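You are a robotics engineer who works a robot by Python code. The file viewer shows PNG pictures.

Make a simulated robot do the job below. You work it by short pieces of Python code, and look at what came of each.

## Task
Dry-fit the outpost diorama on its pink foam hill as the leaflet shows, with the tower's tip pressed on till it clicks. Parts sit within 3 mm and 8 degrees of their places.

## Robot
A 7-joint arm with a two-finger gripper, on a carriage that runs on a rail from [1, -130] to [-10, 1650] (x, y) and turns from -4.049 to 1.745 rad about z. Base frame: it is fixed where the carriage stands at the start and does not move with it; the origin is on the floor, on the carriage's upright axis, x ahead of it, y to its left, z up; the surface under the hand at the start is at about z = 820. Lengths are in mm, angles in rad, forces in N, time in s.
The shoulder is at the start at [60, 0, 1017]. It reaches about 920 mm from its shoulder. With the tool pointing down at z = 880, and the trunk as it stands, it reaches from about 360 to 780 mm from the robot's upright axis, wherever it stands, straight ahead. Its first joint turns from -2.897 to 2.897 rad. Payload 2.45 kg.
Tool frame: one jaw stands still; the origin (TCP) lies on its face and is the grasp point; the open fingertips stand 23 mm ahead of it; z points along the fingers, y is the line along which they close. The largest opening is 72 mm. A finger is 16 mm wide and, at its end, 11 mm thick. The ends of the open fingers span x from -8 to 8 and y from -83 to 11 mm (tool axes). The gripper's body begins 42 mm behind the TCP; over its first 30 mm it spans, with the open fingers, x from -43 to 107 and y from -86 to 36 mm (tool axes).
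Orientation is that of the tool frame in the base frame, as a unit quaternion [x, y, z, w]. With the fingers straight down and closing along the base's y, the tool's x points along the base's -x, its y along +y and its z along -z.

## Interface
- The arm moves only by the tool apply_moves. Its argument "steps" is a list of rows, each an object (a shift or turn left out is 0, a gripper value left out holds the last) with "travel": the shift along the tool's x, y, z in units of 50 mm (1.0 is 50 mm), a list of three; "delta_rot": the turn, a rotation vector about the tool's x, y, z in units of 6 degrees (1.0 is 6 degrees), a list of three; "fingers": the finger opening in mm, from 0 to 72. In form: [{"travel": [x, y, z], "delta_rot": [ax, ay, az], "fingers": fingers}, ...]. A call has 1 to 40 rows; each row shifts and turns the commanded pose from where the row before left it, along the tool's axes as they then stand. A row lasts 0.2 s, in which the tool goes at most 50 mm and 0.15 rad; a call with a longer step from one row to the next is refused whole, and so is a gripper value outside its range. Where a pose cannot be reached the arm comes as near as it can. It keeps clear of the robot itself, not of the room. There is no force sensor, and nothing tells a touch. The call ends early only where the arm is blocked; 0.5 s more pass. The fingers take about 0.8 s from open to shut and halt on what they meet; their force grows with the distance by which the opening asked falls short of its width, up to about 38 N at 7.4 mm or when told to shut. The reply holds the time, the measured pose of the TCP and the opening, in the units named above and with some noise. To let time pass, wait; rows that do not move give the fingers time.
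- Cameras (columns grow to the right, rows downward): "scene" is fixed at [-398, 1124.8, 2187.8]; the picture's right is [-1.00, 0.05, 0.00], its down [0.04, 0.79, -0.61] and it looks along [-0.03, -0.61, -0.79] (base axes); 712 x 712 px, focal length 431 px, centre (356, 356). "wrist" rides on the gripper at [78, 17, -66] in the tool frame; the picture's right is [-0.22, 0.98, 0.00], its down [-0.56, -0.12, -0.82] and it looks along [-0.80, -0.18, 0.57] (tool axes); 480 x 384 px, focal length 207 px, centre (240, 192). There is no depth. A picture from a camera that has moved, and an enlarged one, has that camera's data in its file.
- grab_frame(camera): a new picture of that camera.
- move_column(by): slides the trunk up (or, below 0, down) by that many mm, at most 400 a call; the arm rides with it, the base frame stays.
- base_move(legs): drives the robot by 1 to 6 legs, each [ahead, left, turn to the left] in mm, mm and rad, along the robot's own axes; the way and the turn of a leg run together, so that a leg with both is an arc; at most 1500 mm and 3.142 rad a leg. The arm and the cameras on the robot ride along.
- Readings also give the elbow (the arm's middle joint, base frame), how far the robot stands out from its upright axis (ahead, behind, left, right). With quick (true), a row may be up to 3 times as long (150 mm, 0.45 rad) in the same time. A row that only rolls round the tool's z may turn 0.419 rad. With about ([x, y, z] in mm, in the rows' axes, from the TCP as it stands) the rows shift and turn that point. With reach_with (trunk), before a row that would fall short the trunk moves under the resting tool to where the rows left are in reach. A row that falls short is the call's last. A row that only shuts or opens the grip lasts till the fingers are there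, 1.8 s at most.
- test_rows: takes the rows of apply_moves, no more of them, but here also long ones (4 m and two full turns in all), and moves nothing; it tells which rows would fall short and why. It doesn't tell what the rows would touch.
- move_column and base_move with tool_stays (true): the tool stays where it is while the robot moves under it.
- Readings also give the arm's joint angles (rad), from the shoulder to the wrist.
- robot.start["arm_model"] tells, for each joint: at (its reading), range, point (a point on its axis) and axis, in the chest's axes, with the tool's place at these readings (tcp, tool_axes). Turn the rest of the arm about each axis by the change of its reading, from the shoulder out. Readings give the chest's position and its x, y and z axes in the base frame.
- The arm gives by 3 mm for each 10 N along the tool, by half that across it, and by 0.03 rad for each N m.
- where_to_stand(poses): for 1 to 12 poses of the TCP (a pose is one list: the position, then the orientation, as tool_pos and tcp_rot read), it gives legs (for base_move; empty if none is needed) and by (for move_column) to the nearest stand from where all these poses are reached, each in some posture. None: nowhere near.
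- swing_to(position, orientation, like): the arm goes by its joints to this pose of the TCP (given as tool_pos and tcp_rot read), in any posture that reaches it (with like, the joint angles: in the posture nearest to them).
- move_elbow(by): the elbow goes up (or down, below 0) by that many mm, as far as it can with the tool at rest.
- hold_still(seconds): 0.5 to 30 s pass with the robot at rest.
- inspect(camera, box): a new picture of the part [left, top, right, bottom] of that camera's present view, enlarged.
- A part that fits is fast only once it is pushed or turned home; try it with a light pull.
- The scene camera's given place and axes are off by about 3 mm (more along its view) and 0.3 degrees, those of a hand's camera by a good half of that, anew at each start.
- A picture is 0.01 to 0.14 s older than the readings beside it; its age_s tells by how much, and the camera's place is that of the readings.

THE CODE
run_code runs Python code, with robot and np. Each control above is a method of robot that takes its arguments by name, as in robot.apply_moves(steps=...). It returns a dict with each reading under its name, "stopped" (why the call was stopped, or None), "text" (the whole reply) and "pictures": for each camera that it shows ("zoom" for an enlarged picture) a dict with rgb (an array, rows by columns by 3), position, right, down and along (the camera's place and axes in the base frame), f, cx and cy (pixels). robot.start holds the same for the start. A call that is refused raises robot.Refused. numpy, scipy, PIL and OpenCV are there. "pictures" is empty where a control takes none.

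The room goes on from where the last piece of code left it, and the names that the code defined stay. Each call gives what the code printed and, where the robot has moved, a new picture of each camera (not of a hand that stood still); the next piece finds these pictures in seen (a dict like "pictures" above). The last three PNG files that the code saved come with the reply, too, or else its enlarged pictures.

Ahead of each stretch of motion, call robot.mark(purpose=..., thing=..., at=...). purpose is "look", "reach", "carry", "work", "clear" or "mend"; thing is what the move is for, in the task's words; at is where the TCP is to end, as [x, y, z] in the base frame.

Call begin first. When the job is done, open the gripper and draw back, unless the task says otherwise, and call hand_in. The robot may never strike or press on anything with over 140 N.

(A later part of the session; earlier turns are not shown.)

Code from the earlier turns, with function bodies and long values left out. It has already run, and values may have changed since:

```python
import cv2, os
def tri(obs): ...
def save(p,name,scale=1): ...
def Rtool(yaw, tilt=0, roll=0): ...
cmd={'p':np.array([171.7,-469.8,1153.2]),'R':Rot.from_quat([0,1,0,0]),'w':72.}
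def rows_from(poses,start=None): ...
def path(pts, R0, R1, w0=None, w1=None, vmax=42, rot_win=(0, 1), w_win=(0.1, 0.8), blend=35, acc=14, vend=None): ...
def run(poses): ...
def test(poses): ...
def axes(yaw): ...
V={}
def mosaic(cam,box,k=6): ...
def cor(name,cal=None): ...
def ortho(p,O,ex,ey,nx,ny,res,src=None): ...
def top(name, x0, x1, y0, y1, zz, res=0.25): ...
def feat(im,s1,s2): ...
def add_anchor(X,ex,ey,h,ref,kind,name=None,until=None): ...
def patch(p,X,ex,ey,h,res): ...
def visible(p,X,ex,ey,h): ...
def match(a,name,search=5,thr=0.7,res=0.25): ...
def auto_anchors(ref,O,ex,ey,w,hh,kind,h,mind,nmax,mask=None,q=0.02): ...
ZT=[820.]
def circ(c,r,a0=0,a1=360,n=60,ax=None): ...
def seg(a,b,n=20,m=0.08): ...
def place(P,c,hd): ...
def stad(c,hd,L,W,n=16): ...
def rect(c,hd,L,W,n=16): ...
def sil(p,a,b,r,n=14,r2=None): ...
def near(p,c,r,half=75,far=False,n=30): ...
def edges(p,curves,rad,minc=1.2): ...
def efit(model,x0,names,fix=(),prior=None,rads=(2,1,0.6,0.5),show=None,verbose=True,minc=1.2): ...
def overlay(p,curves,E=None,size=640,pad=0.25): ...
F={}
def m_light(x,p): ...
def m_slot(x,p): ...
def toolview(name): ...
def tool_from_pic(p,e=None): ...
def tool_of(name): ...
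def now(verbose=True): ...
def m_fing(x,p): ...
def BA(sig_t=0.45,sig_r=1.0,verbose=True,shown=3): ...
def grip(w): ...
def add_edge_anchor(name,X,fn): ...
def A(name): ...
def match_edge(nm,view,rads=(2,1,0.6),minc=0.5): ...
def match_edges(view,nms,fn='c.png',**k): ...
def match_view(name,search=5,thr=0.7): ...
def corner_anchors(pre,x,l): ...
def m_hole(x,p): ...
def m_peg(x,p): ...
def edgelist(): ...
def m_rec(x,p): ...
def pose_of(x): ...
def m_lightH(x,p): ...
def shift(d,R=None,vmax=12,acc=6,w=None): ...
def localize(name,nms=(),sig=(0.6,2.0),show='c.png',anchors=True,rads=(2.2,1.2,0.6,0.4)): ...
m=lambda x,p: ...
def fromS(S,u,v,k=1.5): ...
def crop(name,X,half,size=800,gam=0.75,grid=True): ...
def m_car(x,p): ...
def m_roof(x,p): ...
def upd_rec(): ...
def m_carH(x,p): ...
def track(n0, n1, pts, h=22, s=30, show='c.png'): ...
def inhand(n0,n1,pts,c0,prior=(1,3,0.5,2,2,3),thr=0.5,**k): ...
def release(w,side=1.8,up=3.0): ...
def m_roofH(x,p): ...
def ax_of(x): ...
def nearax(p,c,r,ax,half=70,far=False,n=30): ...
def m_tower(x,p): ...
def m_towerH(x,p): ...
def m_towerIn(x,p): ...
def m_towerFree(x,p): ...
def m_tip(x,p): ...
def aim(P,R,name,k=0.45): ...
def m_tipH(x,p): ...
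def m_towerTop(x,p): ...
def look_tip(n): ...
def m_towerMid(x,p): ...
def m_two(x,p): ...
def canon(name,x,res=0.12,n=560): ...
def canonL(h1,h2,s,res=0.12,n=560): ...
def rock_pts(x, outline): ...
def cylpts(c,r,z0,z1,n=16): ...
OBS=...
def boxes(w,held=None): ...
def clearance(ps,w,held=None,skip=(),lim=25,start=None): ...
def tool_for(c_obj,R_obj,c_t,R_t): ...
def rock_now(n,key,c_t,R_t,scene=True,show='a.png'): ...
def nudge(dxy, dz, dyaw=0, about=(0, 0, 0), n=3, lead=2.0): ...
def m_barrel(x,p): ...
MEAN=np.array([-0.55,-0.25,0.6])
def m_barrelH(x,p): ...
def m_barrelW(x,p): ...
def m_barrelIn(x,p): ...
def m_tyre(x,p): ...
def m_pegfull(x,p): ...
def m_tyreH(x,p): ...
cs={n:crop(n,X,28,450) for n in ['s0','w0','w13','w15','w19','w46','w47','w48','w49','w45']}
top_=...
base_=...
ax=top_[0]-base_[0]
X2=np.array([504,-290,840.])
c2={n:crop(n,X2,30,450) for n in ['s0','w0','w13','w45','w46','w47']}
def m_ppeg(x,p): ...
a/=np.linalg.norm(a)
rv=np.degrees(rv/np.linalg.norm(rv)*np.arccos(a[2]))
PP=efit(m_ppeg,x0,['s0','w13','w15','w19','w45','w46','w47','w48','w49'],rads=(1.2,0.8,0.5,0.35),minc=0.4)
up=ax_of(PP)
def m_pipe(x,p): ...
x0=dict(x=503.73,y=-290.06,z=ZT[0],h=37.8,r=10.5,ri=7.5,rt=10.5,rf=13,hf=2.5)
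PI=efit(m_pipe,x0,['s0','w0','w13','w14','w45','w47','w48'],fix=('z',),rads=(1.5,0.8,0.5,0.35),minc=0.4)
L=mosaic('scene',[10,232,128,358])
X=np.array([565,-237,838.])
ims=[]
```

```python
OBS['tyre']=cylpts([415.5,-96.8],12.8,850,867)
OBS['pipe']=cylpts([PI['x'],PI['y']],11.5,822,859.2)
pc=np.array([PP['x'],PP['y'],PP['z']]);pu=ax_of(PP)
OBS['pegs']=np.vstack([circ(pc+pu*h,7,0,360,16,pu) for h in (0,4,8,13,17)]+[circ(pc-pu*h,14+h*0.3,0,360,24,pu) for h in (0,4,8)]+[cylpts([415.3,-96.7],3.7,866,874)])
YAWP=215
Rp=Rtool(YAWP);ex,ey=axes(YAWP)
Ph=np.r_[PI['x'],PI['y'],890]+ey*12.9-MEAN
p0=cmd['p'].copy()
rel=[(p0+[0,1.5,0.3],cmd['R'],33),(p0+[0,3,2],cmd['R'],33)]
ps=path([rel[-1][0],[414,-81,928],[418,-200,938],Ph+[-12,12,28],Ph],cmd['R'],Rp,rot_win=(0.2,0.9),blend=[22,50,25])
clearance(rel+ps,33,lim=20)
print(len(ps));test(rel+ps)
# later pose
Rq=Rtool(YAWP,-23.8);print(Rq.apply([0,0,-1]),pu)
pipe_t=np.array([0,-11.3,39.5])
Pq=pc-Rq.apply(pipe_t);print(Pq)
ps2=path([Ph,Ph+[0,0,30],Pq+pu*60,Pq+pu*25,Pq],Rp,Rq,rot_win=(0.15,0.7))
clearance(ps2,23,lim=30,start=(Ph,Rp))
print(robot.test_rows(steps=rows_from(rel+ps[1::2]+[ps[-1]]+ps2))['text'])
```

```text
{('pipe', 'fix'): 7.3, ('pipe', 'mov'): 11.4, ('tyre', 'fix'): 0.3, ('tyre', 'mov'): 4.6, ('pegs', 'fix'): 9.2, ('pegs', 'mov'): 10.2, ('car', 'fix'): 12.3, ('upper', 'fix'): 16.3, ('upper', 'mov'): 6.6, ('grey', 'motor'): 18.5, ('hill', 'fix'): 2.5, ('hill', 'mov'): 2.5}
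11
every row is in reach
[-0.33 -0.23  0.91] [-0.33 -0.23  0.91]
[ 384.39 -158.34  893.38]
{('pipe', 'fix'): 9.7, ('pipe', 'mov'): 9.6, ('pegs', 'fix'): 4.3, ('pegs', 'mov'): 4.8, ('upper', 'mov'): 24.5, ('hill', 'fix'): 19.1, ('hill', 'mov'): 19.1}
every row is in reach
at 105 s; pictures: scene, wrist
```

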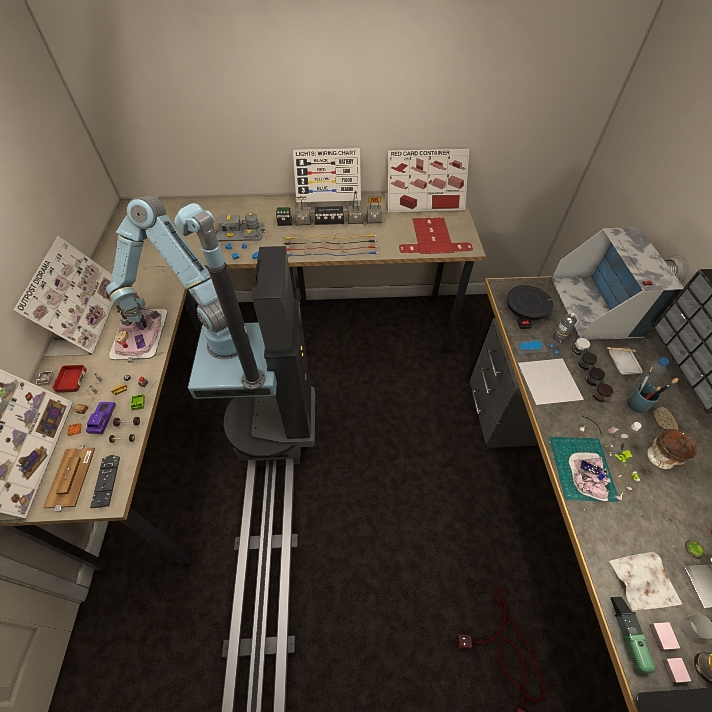

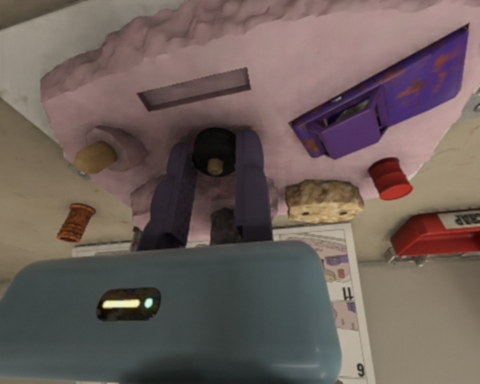

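```python
robot.mark(purpose='clear',thing='tyre',at=[414,-81,928])
grip(33)
rel=[(p0+[0,1.8,0.6],cmd['R']),(p0+[0,3,2.5],cmd['R'])]
ps=path([rel[-1][0],[414,-81,928],[418,-200,938],Ph+[-12,12,28],Ph],cmd['R'],Rp,rot_win=(0.2,0.9),blend=[22,50,25])
robot.mark(purpose='reach',thing='pipe',at=[float(v) for v in np.r_[Ph[:2],861]])
run(rel+ps)
V['w50']=mosaic('wrist',[0,0,480,260]);V['s50']=mosaic('scene',[95,265,200,375])
localize('w50',[])
x=efit(m_pipe,dict(PI),['w50'],fix=('z','h','r','ri','rt','rf','hf'),rads=(1.5,0.8,0.5),show='d.png',minc=0.4)
p,R=tool_of('w50');print('pipe in tool',R.inv().apply(np.array([x['x'],x['y'],x['z']])-p))
save(np.hstack([crop('w50',[415,-97,860],40,700)['rgb'],crop('s50',[415,-97,860],45,700)['rgb']]),'e.png')
```

```text
grip 33.0 None t 105.9
t 109.1 stopped None pos [496.0, -277.4, 889.6] err [-1.24  1.41  0.2 ] rot err deg [-0.07 -0.14  0.02] w 33.0 q [1.166, 0.918, 0.932, 1.792, -1.213, 1.089, -0.724]
w50 n 32 e [-0.27  1.13  0.86 -1.88  1.63 -0.31] med 0.45 tool [ 495.67 -277.31  889.93] off [-1.56  1.5   0.53] rot off [-0.15 -0.04  0.09]
x=504.08(0.03) y=-289.62(0.04) | n 152 med 0.67
pipe in tool [  0.13 -14.73  68.71]
at 109 s; pictures: scene, wrist, d.png, e.png
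```

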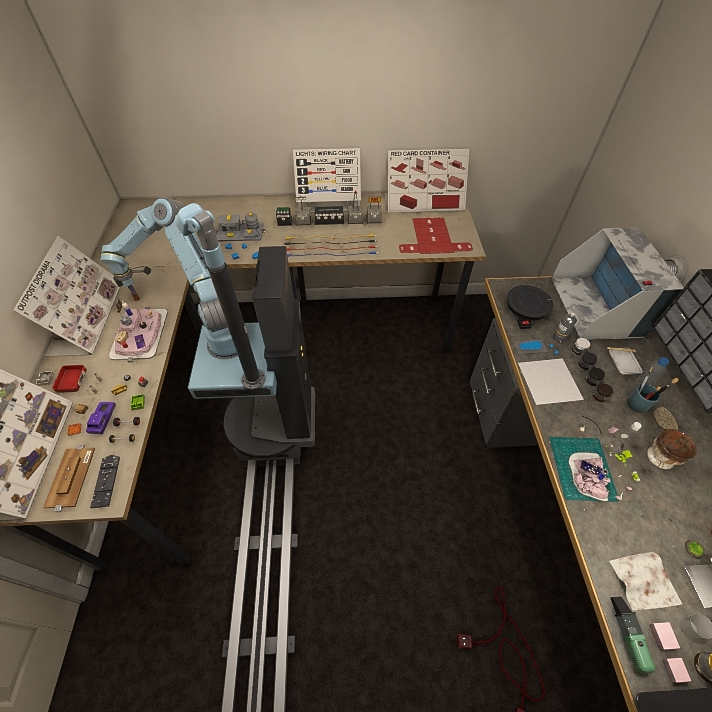

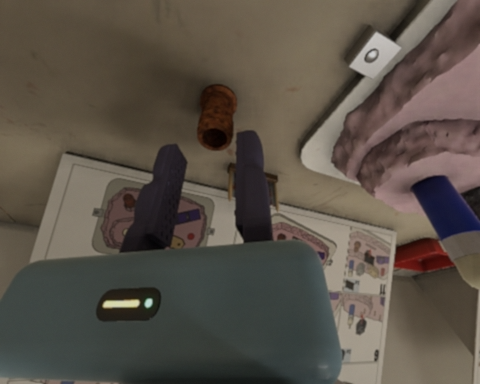

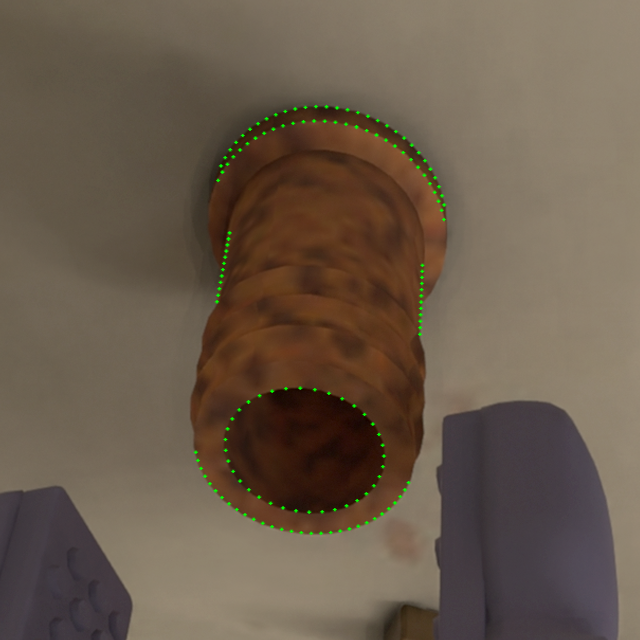

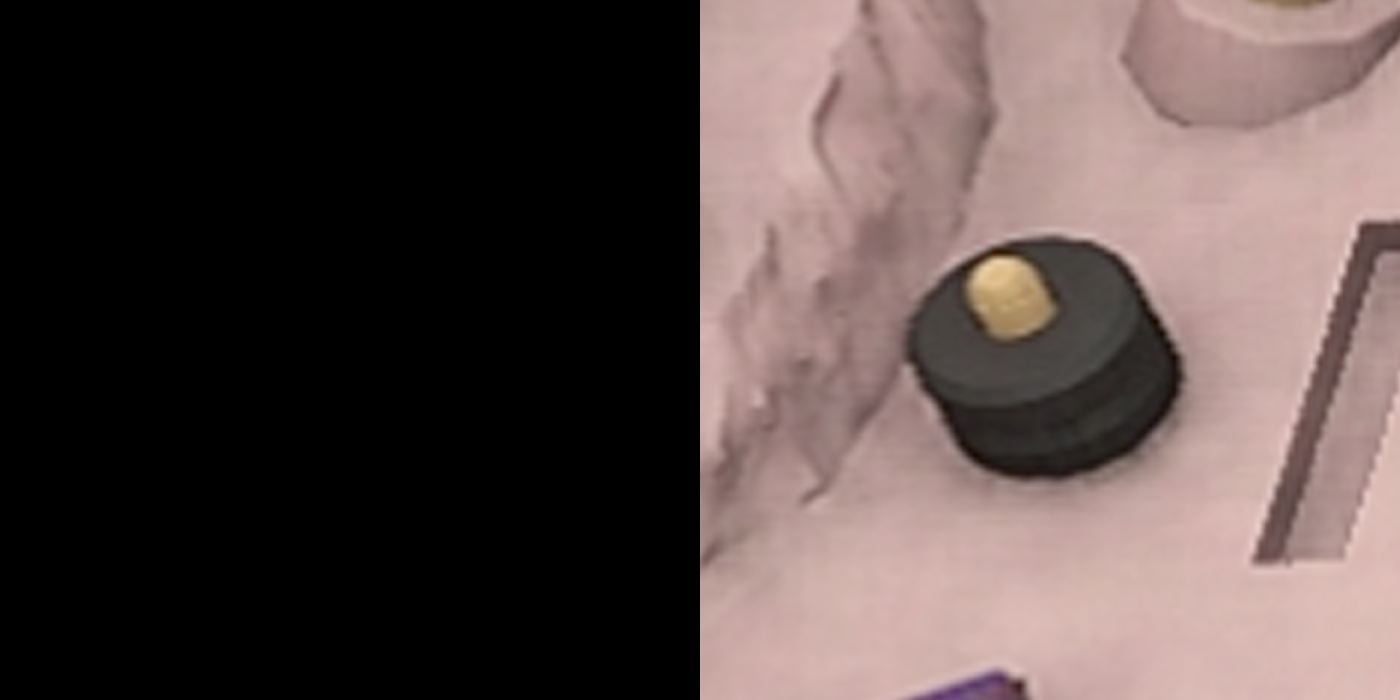

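```python
P=np.r_[PI['x'],PI['y'],860.5]+ey*12.7
P,Rc=aim(P,Rp,'w50',k=0.25)
print(P,cmd['p'])
run(path([cmd['p'],P],cmd['R'],Rc,vmax=12,acc=6))
V['w51']=mosaic('wrist',[0,0,480,260]);V['s51']=mosaic('scene',[95,265,200,375])
localize('w51',[])
def m_pipeH(x,p):
    x=dict(PI,**x);c=np.array([x['x'],x['y'],x['z']]);up=ax_of(x)
    if p['cam']=='wrist': return [circ(c+up*x['h'],x['ri'],0,350,36,up),nearax(p,c+up*x['h'],x['rt'],up,50,far=True),nearax(p,c,x['rf'],up,70),nearax(p,c+up*x['hf'],x['rf'],up,70)]+sil(p,c+up*8,c+up*13,x['r'],6)
    return [nearax(p,c,x['rf'],up,80),nearax(p,c+up*x['hf'],x['rf'],up,80)]+sil(p,c+up*5,c+up*12,x['r'],8)
x=efit(m_pipeH,dict(x=PI['x'],y=PI['y'],z=PI['z']),['w51'],fix=('z',),rads=(1.5,0.8,0.5),show='d.png',minc=0.4)
p,R=tool_of('w51');print('pipe in tool',R.inv().apply(np.array([x['x'],x['y'],x['z']])-p))
```

```text
[ 497.6  -279.41  859.92] [ 497.24 -278.81  889.4 ]
t 110.5 stopped None pos [497.8, -278.1, 859.2] err [ 0.2   1.31 -0.72] rot err deg [-0.19 -0.29  0.11] w 33.0 q [1.141, 0.962, 0.888, 1.794, -1.243, 1.035, -0.679]
w51 n 19 e [-1.58  0.88 -0.14 -0.49  0.41  0.04] med 0.24 tool [ 497.01 -278.48  860.58] off [-0.59  0.94  0.66] rot off [-0.33 -0.13  0.19]
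x=504.13(0.04) y=-289.57(0.05) | n 140 med 0.47
pipe in tool [  0.53 -13.04  39.37]
at 111 s; pictures: scene, wrist, d.png
```

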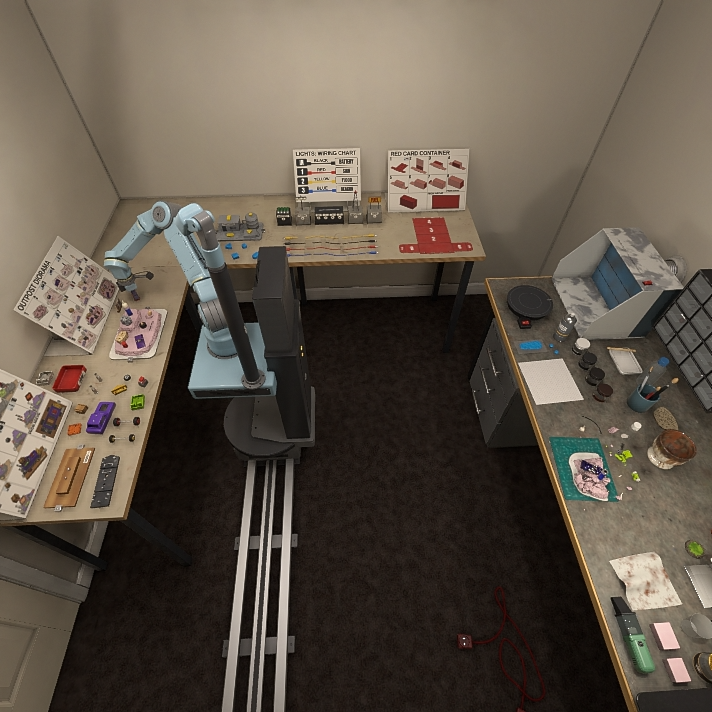

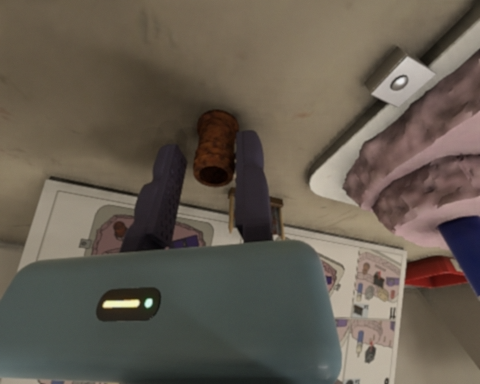

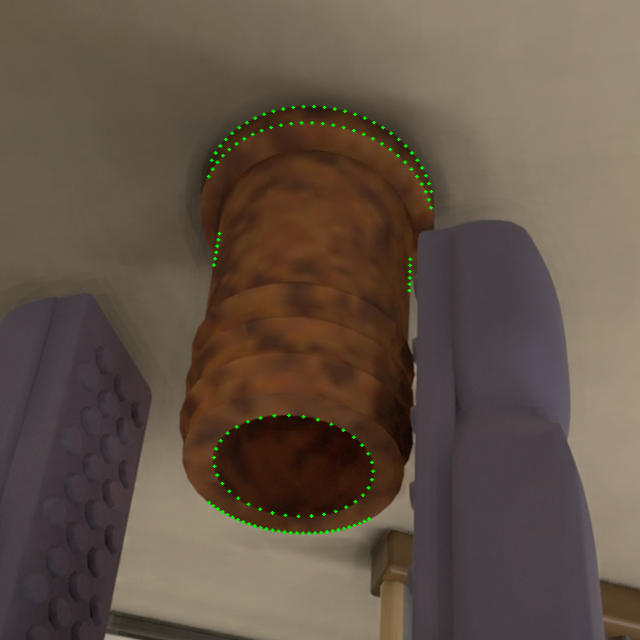

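```python
grip(18)
V['w52']=mosaic('wrist',[0,0,480,260]);V['s52']=mosaic('scene',[95,265,200,375])
localize('w52',[])
x=efit(m_pipeH,dict(x=PI['x']+ey[0]*2,y=PI['y']+ey[1]*2,z=PI['z'],rx=0,ry=0),['w52','s52'],fix=('z',),rads=(1.5,0.8,0.5),show='d.png',minc=0.4,prior=dict(rx=3,ry=3))
p,R=tool_of('w52');print('pipe in tool',R.inv().apply(np.array([x['x'],x['y'],x['z']])-p),R.inv().apply(ax_of(x)))
```

```text
grip 20.8 None t 111.8
w52 n 19 e [ 0.17 -0.46  0.53 -0.37  0.11  0.16] med 0.25 tool [ 496.89 -278.9   860.48] off [-0.72  0.51  0.56] rot off [-0.09 -0.13  0.15]
x=502.74(0.07) y=-288.12(0.07) rx=-0.73(0.29) ry=0.63(0.27) | n 218 med 0.46
pipe in tool [  0.58 -10.91  39.22] [-0.02  0.   -1.  ]
at 112 s; pictures: scene, wrist, d.png
```

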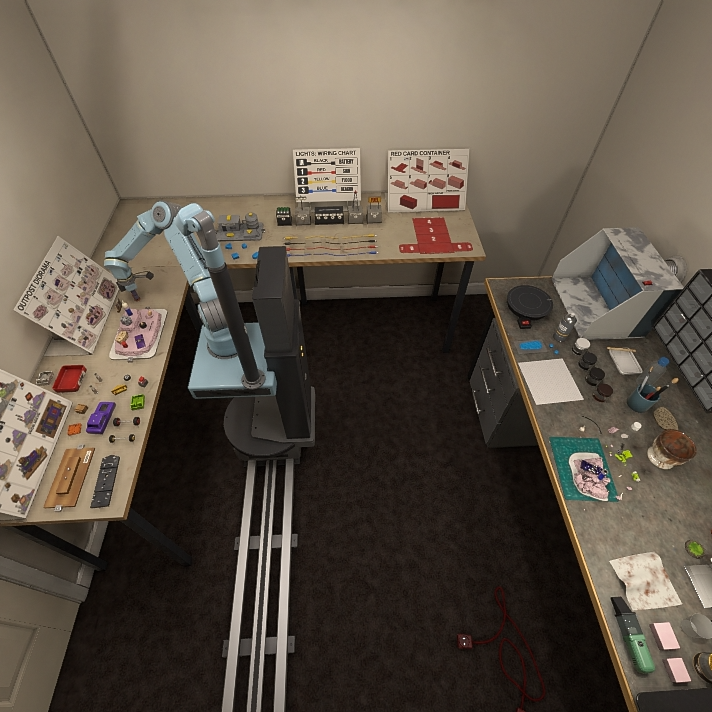

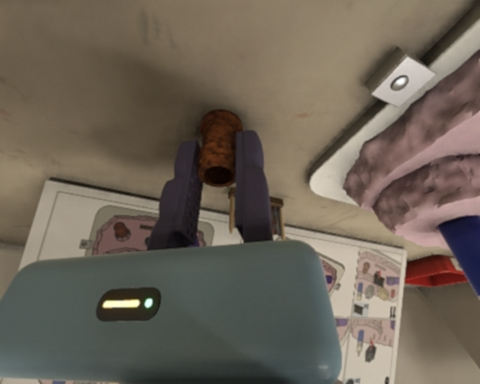

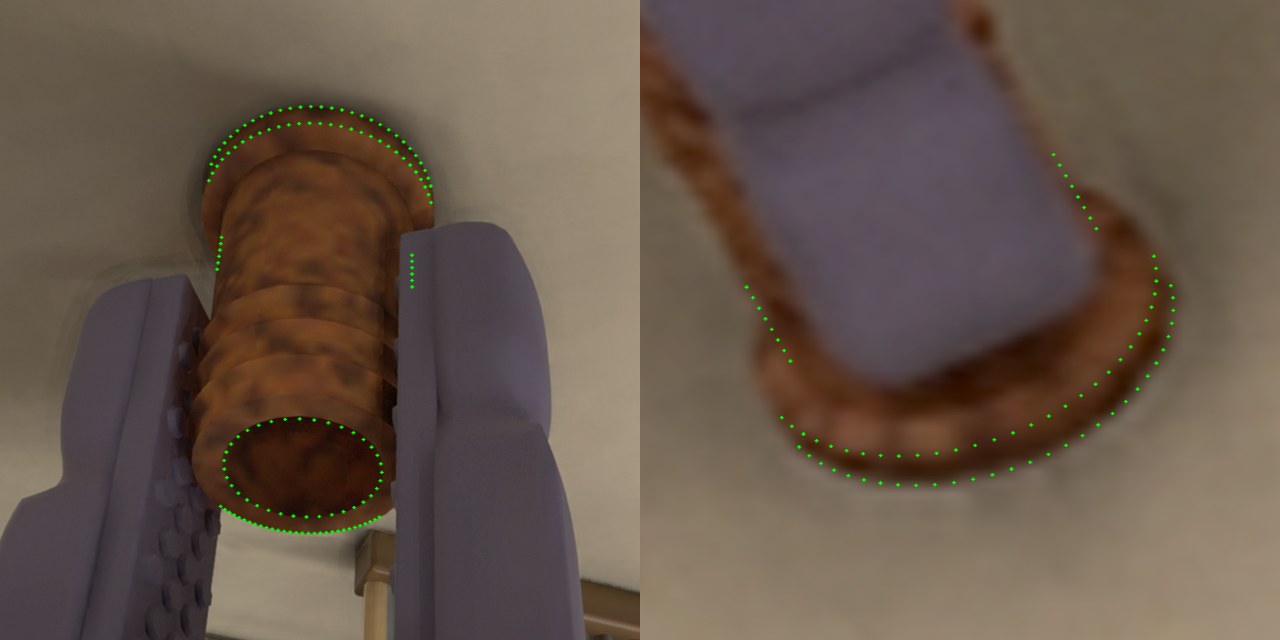

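```python
pipe_t=np.array([0.5,-10.9,39.2])
Rq=Rtool(YAWP,-23.8)
Pq=pc-Rq.apply(pipe_t)
Ph2=Pq+pu*23.5-MEAN
p0=cmd['p'].copy()
ps=path([p0,p0+[-2,2,55],Pq+pu*52+[22,-22,0],Pq+pu*45,Ph2],cmd['R'],Rq,rot_win=(0.15,0.8),blend=[35,30,15])
clearance(ps,21,held=([-13,-24,1],[13,2,39.5]),skip=('pipe',),lim=30)
print(len(ps));test(ps)
robot.mark(purpose='carry',thing='pipe',at=[float(v) for v in Pq])
run(ps)
V['w53']=mosaic('wrist',[0,0,480,260]);V['s53']=mosaic('scene',[95,265,200,375])
localize('w53',[])
p,R=tool_of('w53');c=p+R.apply(pipe_t);print('foot rel peg',Rq.inv().apply(c-pc))
save(np.hstack([crop('w53',c,45,800)['rgb'],crop('s53',c,45,800)['rgb']]),'e.png')
```

```text
{('pegs', 'fix'): 22.2, ('pegs', 'mov'): 22.2, ('pegs', 'held'): 5.4, ('upper', 'held'): 25.9, ('hill', 'held'): 22.8}
9
every row is in reach
t 114.0 stopped None pos [378.8, -162.7, 915.7] err [0.93 0.82 1.49] rot err deg [-0.06  0.05  0.2 ] w 20.8 q [1.573, 0.747, 1.183, 2.424, -1.103, 0.412, -0.346]
w53 n 33 e [-0.18 -0.43 -1.42 -0.03 -0.91 -0.6 ] med 0.31 tool [ 378.16 -162.68  916.26] off [0.29 0.84 2.06] rot off [-0.06  0.1   0.19]
foot rel peg [ -1.74   0.47 -24.29]
at 114 s; pictures: scene, wrist, e.png
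```

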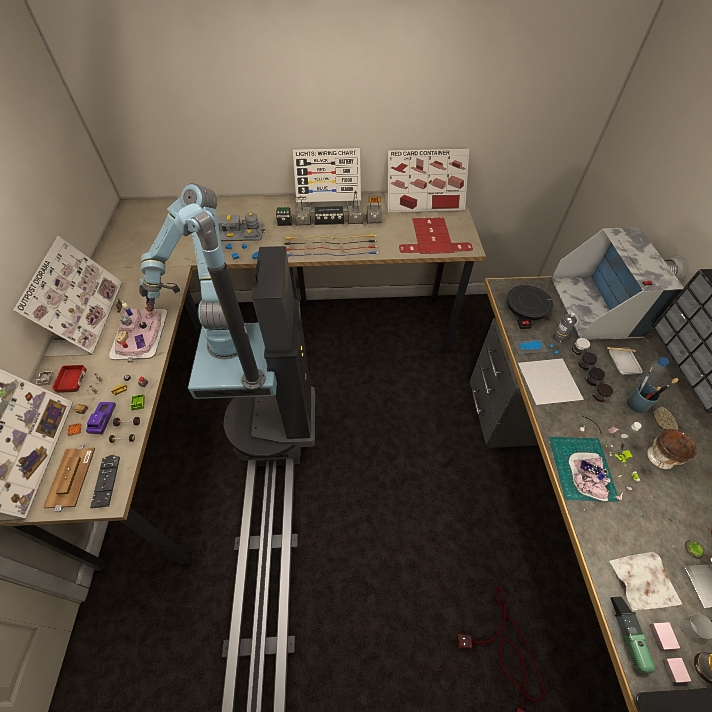

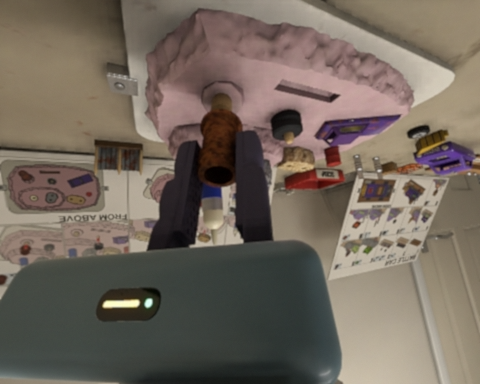

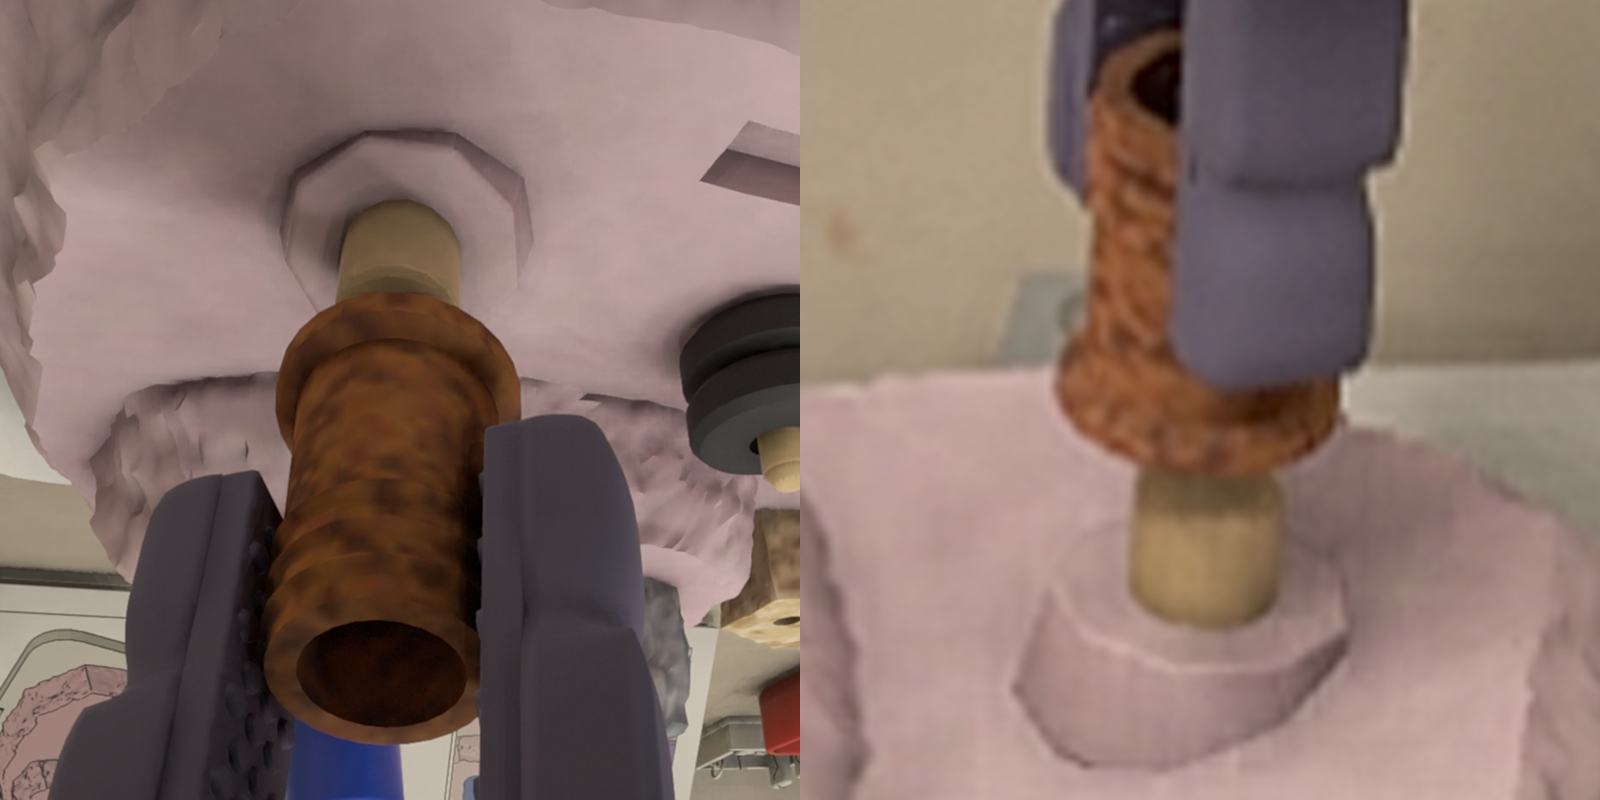

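```python
def m_pipeH(x,p):
    x=dict(PI,**x);c=np.array([x['x'],x['y'],x['z']]);up=ax_of(x)
    if p['cam']=='wrist': return [circ(c+up*x['h'],x['ri'],0,350,36,up),nearax(p,c+up*x['h'],x['rt'],up,45,far=True),nearax(p,c,x['rf'],up,70),nearax(p,c+up*x['hf'],x['rf'],up,70)]
    return [nearax(p,c,x['rf'],up,85)]
def m_ppeg2(x,p):
    x=dict(PP,**x);c=np.array([x['x'],x['y'],x['z']]);up=ax_of(x)
    return sil(p,c+up*1,c+up*x.get('vis',11),x['r'],12)+[nearax(p,c,x['r'],up,70)]
def pipe_check(k,vis=11,peg=True):
    w,s='w%d'%k,'s%d'%k
    p,R=tool_of(w);c=p+R.apply(pipe_t);u=R.apply([0,0,-1]);rv=np.cross([0,0,1],u);rv=np.degrees(rv/np.linalg.norm(rv)*np.arccos(u[2]))
    x=efit(m_pipeH,dict(x=c[0],y=c[1],z=c[2],rx=rv[0],ry=rv[1]),[w,s],rads=(1.5,0.8,0.5),show='d.png',minc=0.4,prior=dict(rx=2,ry=2))
    cc=np.array([x['x'],x['y'],x['z']])
    print('by tool',Rq.inv().apply(c-pc),'by fit',Rq.inv().apply(cc-pc),'axis',np.degrees(Rq.inv().apply(ax_of(x))[:2]),'in tool',R.inv().apply(cc-p))
    if peg:
        y=efit(m_ppeg2,dict(x=pc[0],y=pc[1],z=pc[2],vis=vis),[w,s],fix=('vis',),rads=(1.0,0.6,0.4),show='c.png',minc=0.4)
        print('peg now',Rq.inv().apply(np.array([y['x'],y['y'],y['z']])-pc))
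    save(np.hstack([crop(w,c,45,800)['rgb'],crop(s,c,45,800)['rgb']]),'e.png')
pipe_check(53)
```

```text
x=396.72(0.14) y=-162.82(0.08) z=880.32(0.11) rx=13.13(0.19) ry=-19.19(0.27) | n 161 med 0.49
by tool [ -1.74   0.47 -24.29] by fit [ -1.62   0.56 -24.51] axis [-0.55  0.25] in tool [  0.62 -10.82  38.98]
x=403.97(0.10) y=-158.42(0.05) z=857.17(0.09) | n 110 med 0.42
peg now [-0.02  0.    0.09]
at 114 s; pictures: d.png, c.png, e.png
```

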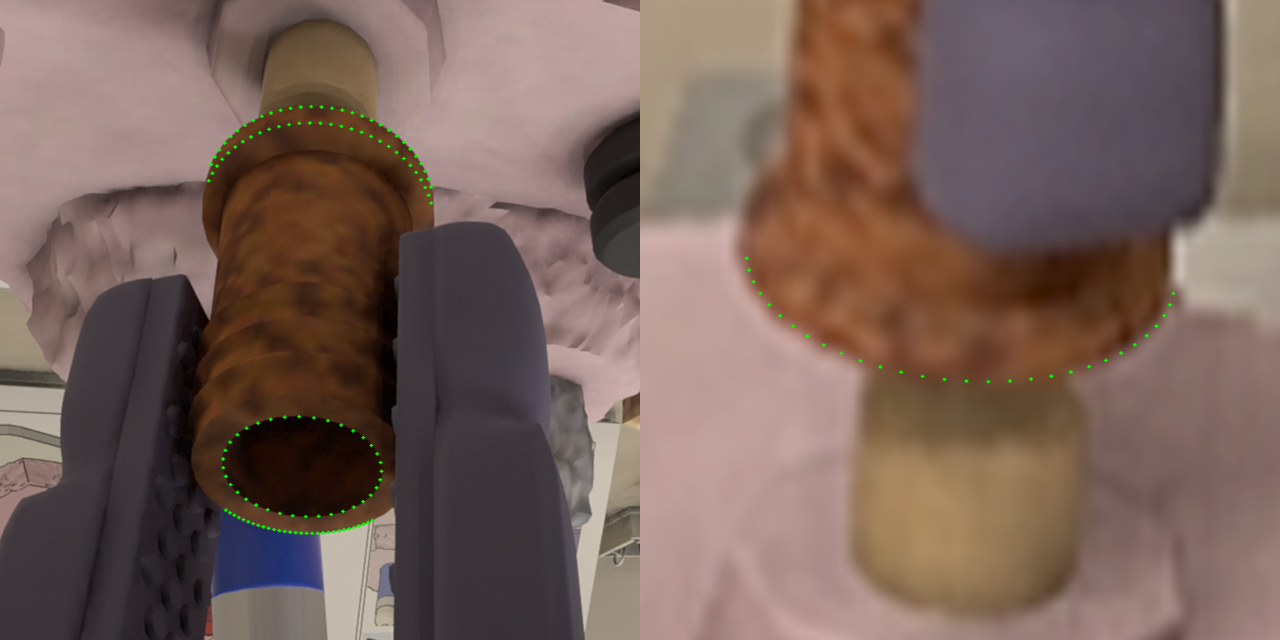

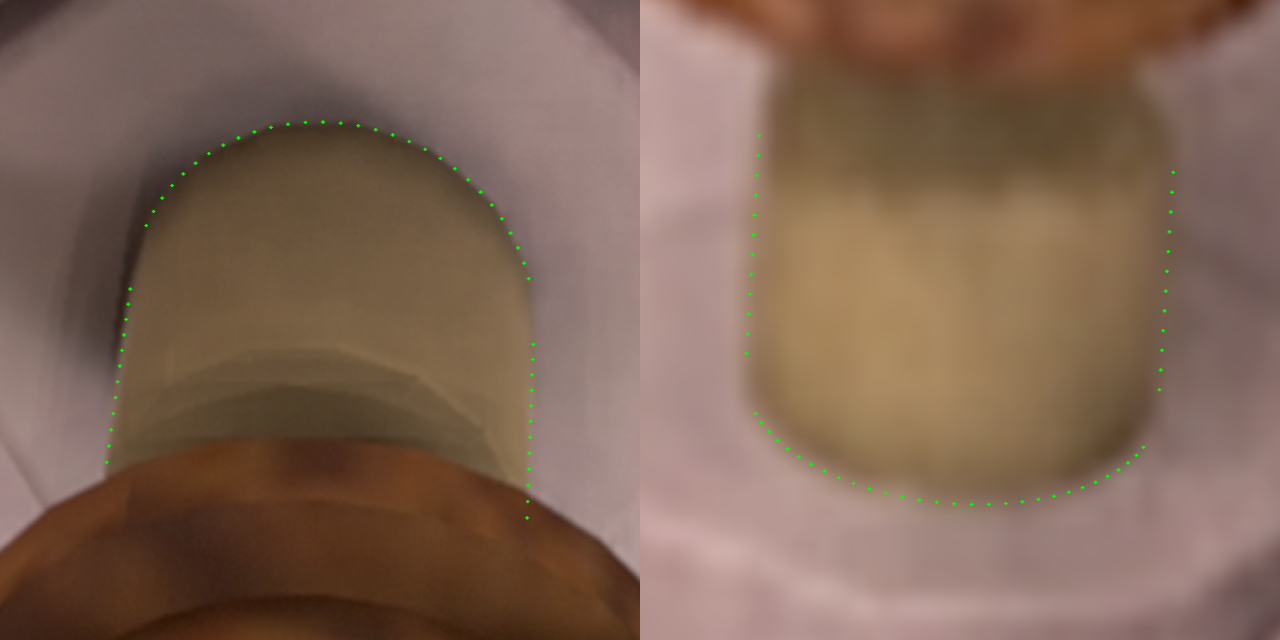

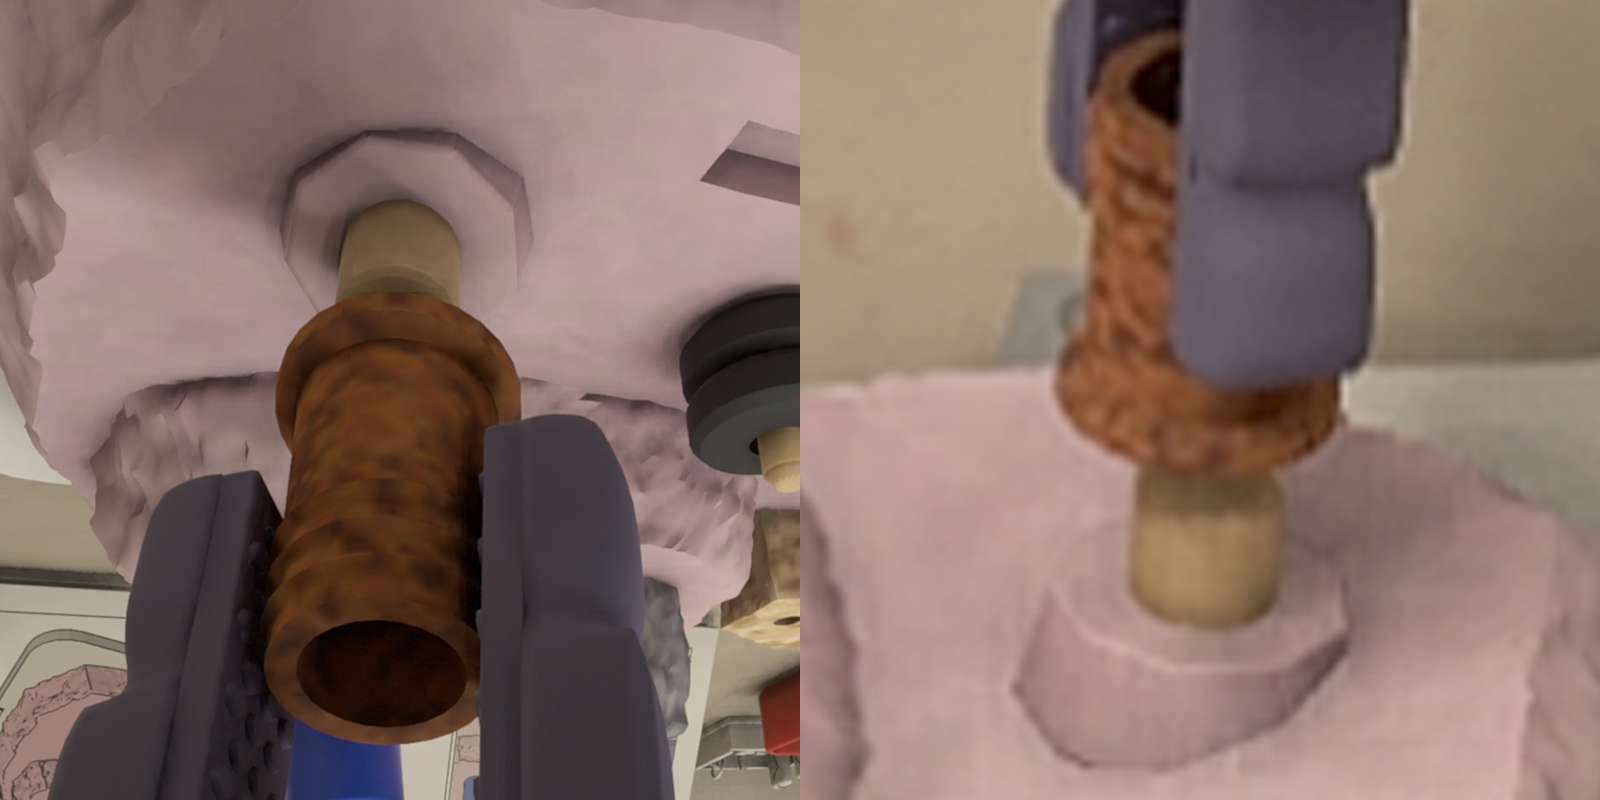

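```python
def tnudge(dt,n=3,lead=2.0):
    p0,R0=cmd['p'].copy(),cmd['R'];ps=[]
    for k in range(1,n+1):
        u=k/n;f=min(1,u*lead);uz=0.35*u+0.65*(3*u*u-2*u**3)
        ps.append((p0+R0.apply([dt[0]*f,dt[1]*f,dt[2]*uz]),R0))
    return run(ps)
tnudge([0.8,-0.25,8.3])
V['w54']=mosaic('wrist',[0,0,480,260]);V['s54']=mosaic('scene',[95,265,200,375])
localize('w54',[])
pipe_check(54,vis=5)
```

```text
t 114.9 stopped None pos [379.8, -162.4, 906.3] err [-0.36 -0.18  0.01] rot err deg [0.02 0.08 0.33] w 20.8 q [1.538, 0.756, 1.143, 2.424, -1.148, 0.387, -0.295]
w54 n 25 e [ 0.58 -0.02 -0.17  0.02 -1.59 -0.38] med 0.24 tool [ 380.91 -161.61  907.45] off [0.75 0.62 1.16] rot off [-0.05  0.15  0.16]
x=399.31(0.11) y=-161.81(0.07) z=871.56(0.09) rx=13.13(0.17) ry=-19.27(0.21) | n 161 med 0.40
by tool [ -0.78  -0.21 -15.06] by fit [ -0.56  -0.1  -15.41] axis [-0.48  0.29] in tool [  0.72 -10.79  38.85]
x=404.08(0.09) y=-158.52(0.07) z=857.10(0.10) | n 111 med 0.41
peg now [-0.02 -0.14  0.16]
at 115 s; pictures: scene, wrist, d.png, c.png, e.png
```

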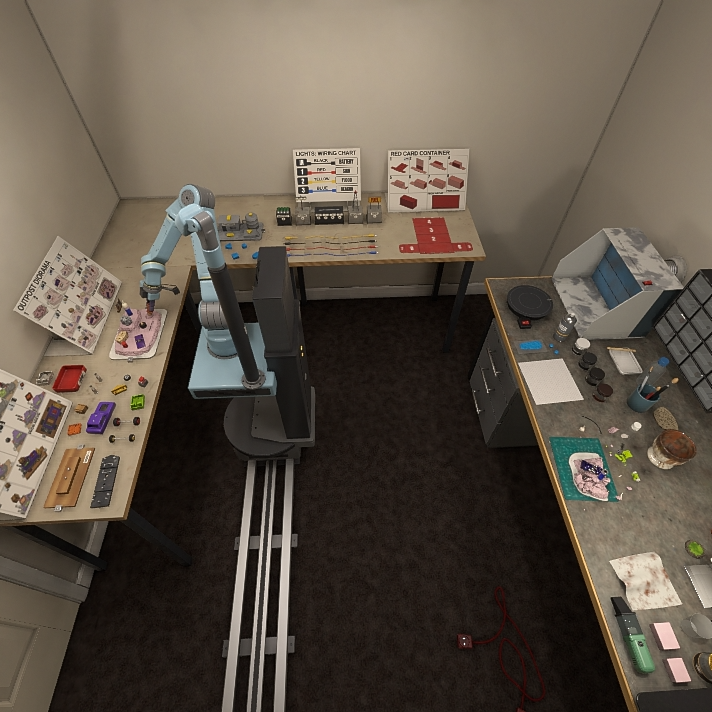

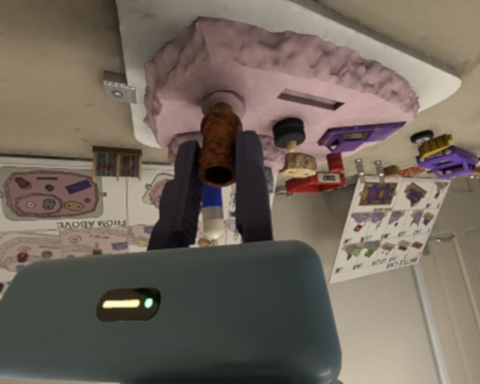

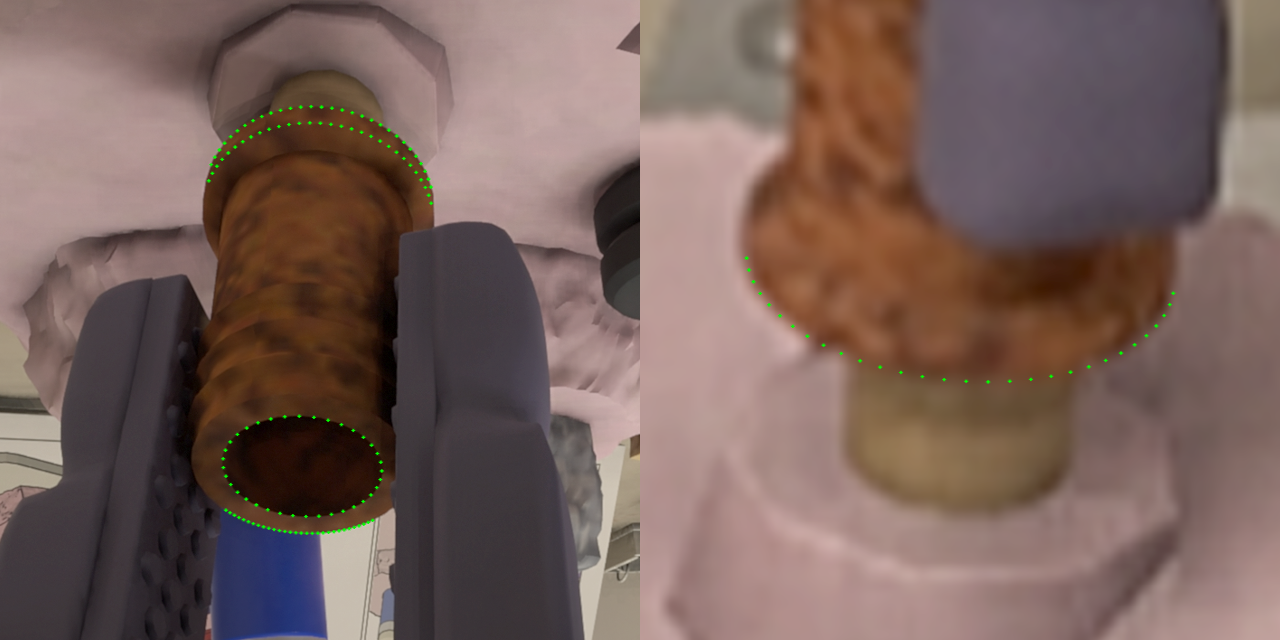

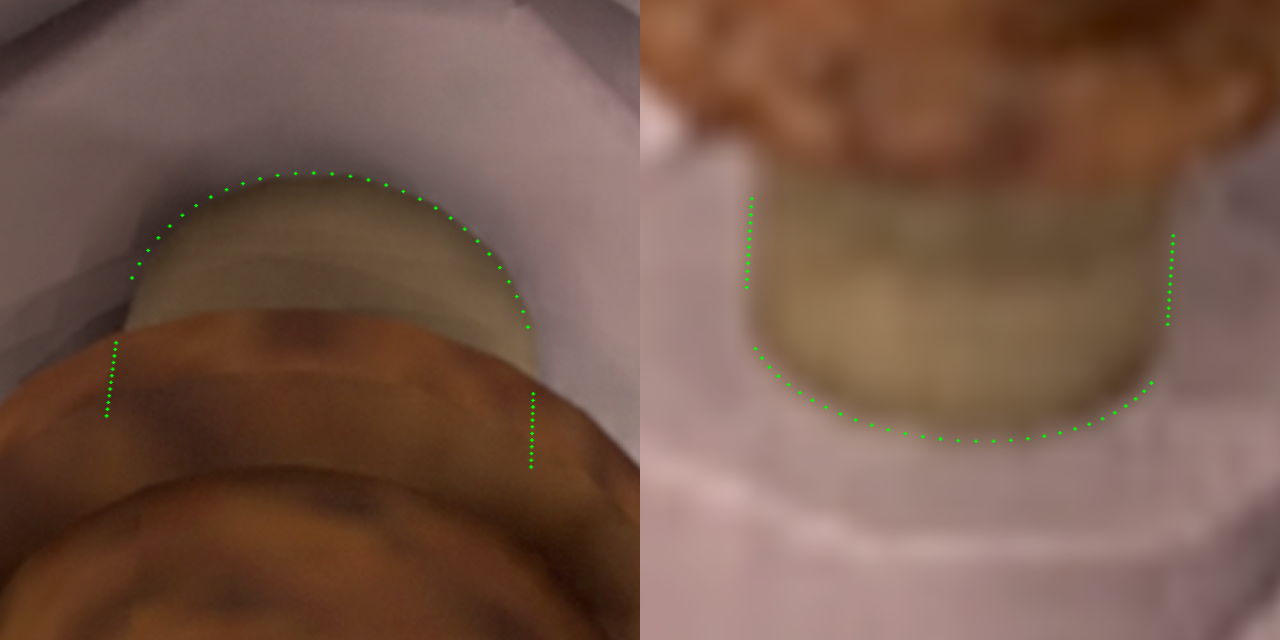

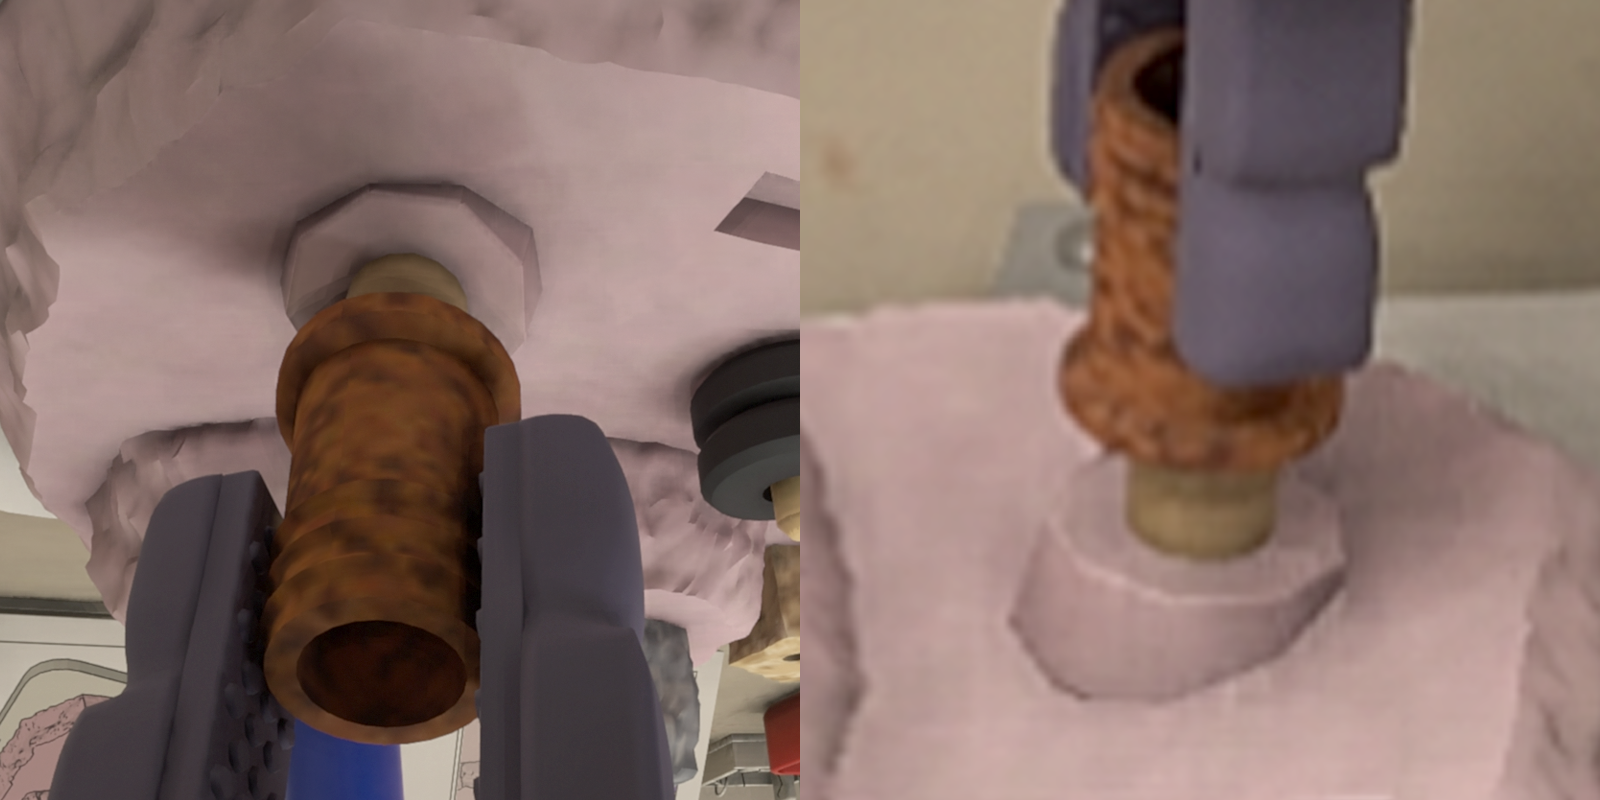

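```python
p0=cmd['p'].copy();R0=cmd['R']
ps=[(p0+R0.apply([0.45,0.1,d]),R0) for d in [0.8,2.4,5.2,9,12.6,15,16.1]]
run(ps)
V['w55']=mosaic('wrist',[0,0,480,260]);V['s55']=mosaic('scene',[95,265,200,375])
localize('w55',[])
pipe_check(55,peg=False)
```

```text
t 116.6 stopped None pos [386.2, -159.1, 891.8] err [ 1.12 -0.45  0.42] rot err deg [-0.   -0.05  0.09] w 20.8 q [1.463, 0.747, 1.051, 2.426, -1.199, 0.312, -0.213]
w55 n 19 e [-0.46  0.67  0.23  0.66  0.38 -1.05] med 0.29 tool [ 385.03 -158.44  893.1 ] off [-0.05  0.21  1.73] rot off [-0.1   0.03  0.16]
x=403.56(0.13) y=-158.62(0.09) z=857.24(0.10) rx=13.15(0.20) ry=-19.33(0.24) | n 161 med 0.43
by tool [ 0.2  -0.05  0.14] by fit [ 0.37  0.08 -0.16] axis [-0.43  0.31] in tool [  0.67 -10.77  38.9 ]
at 117 s; pictures: scene, wrist, d.png, e.png
```

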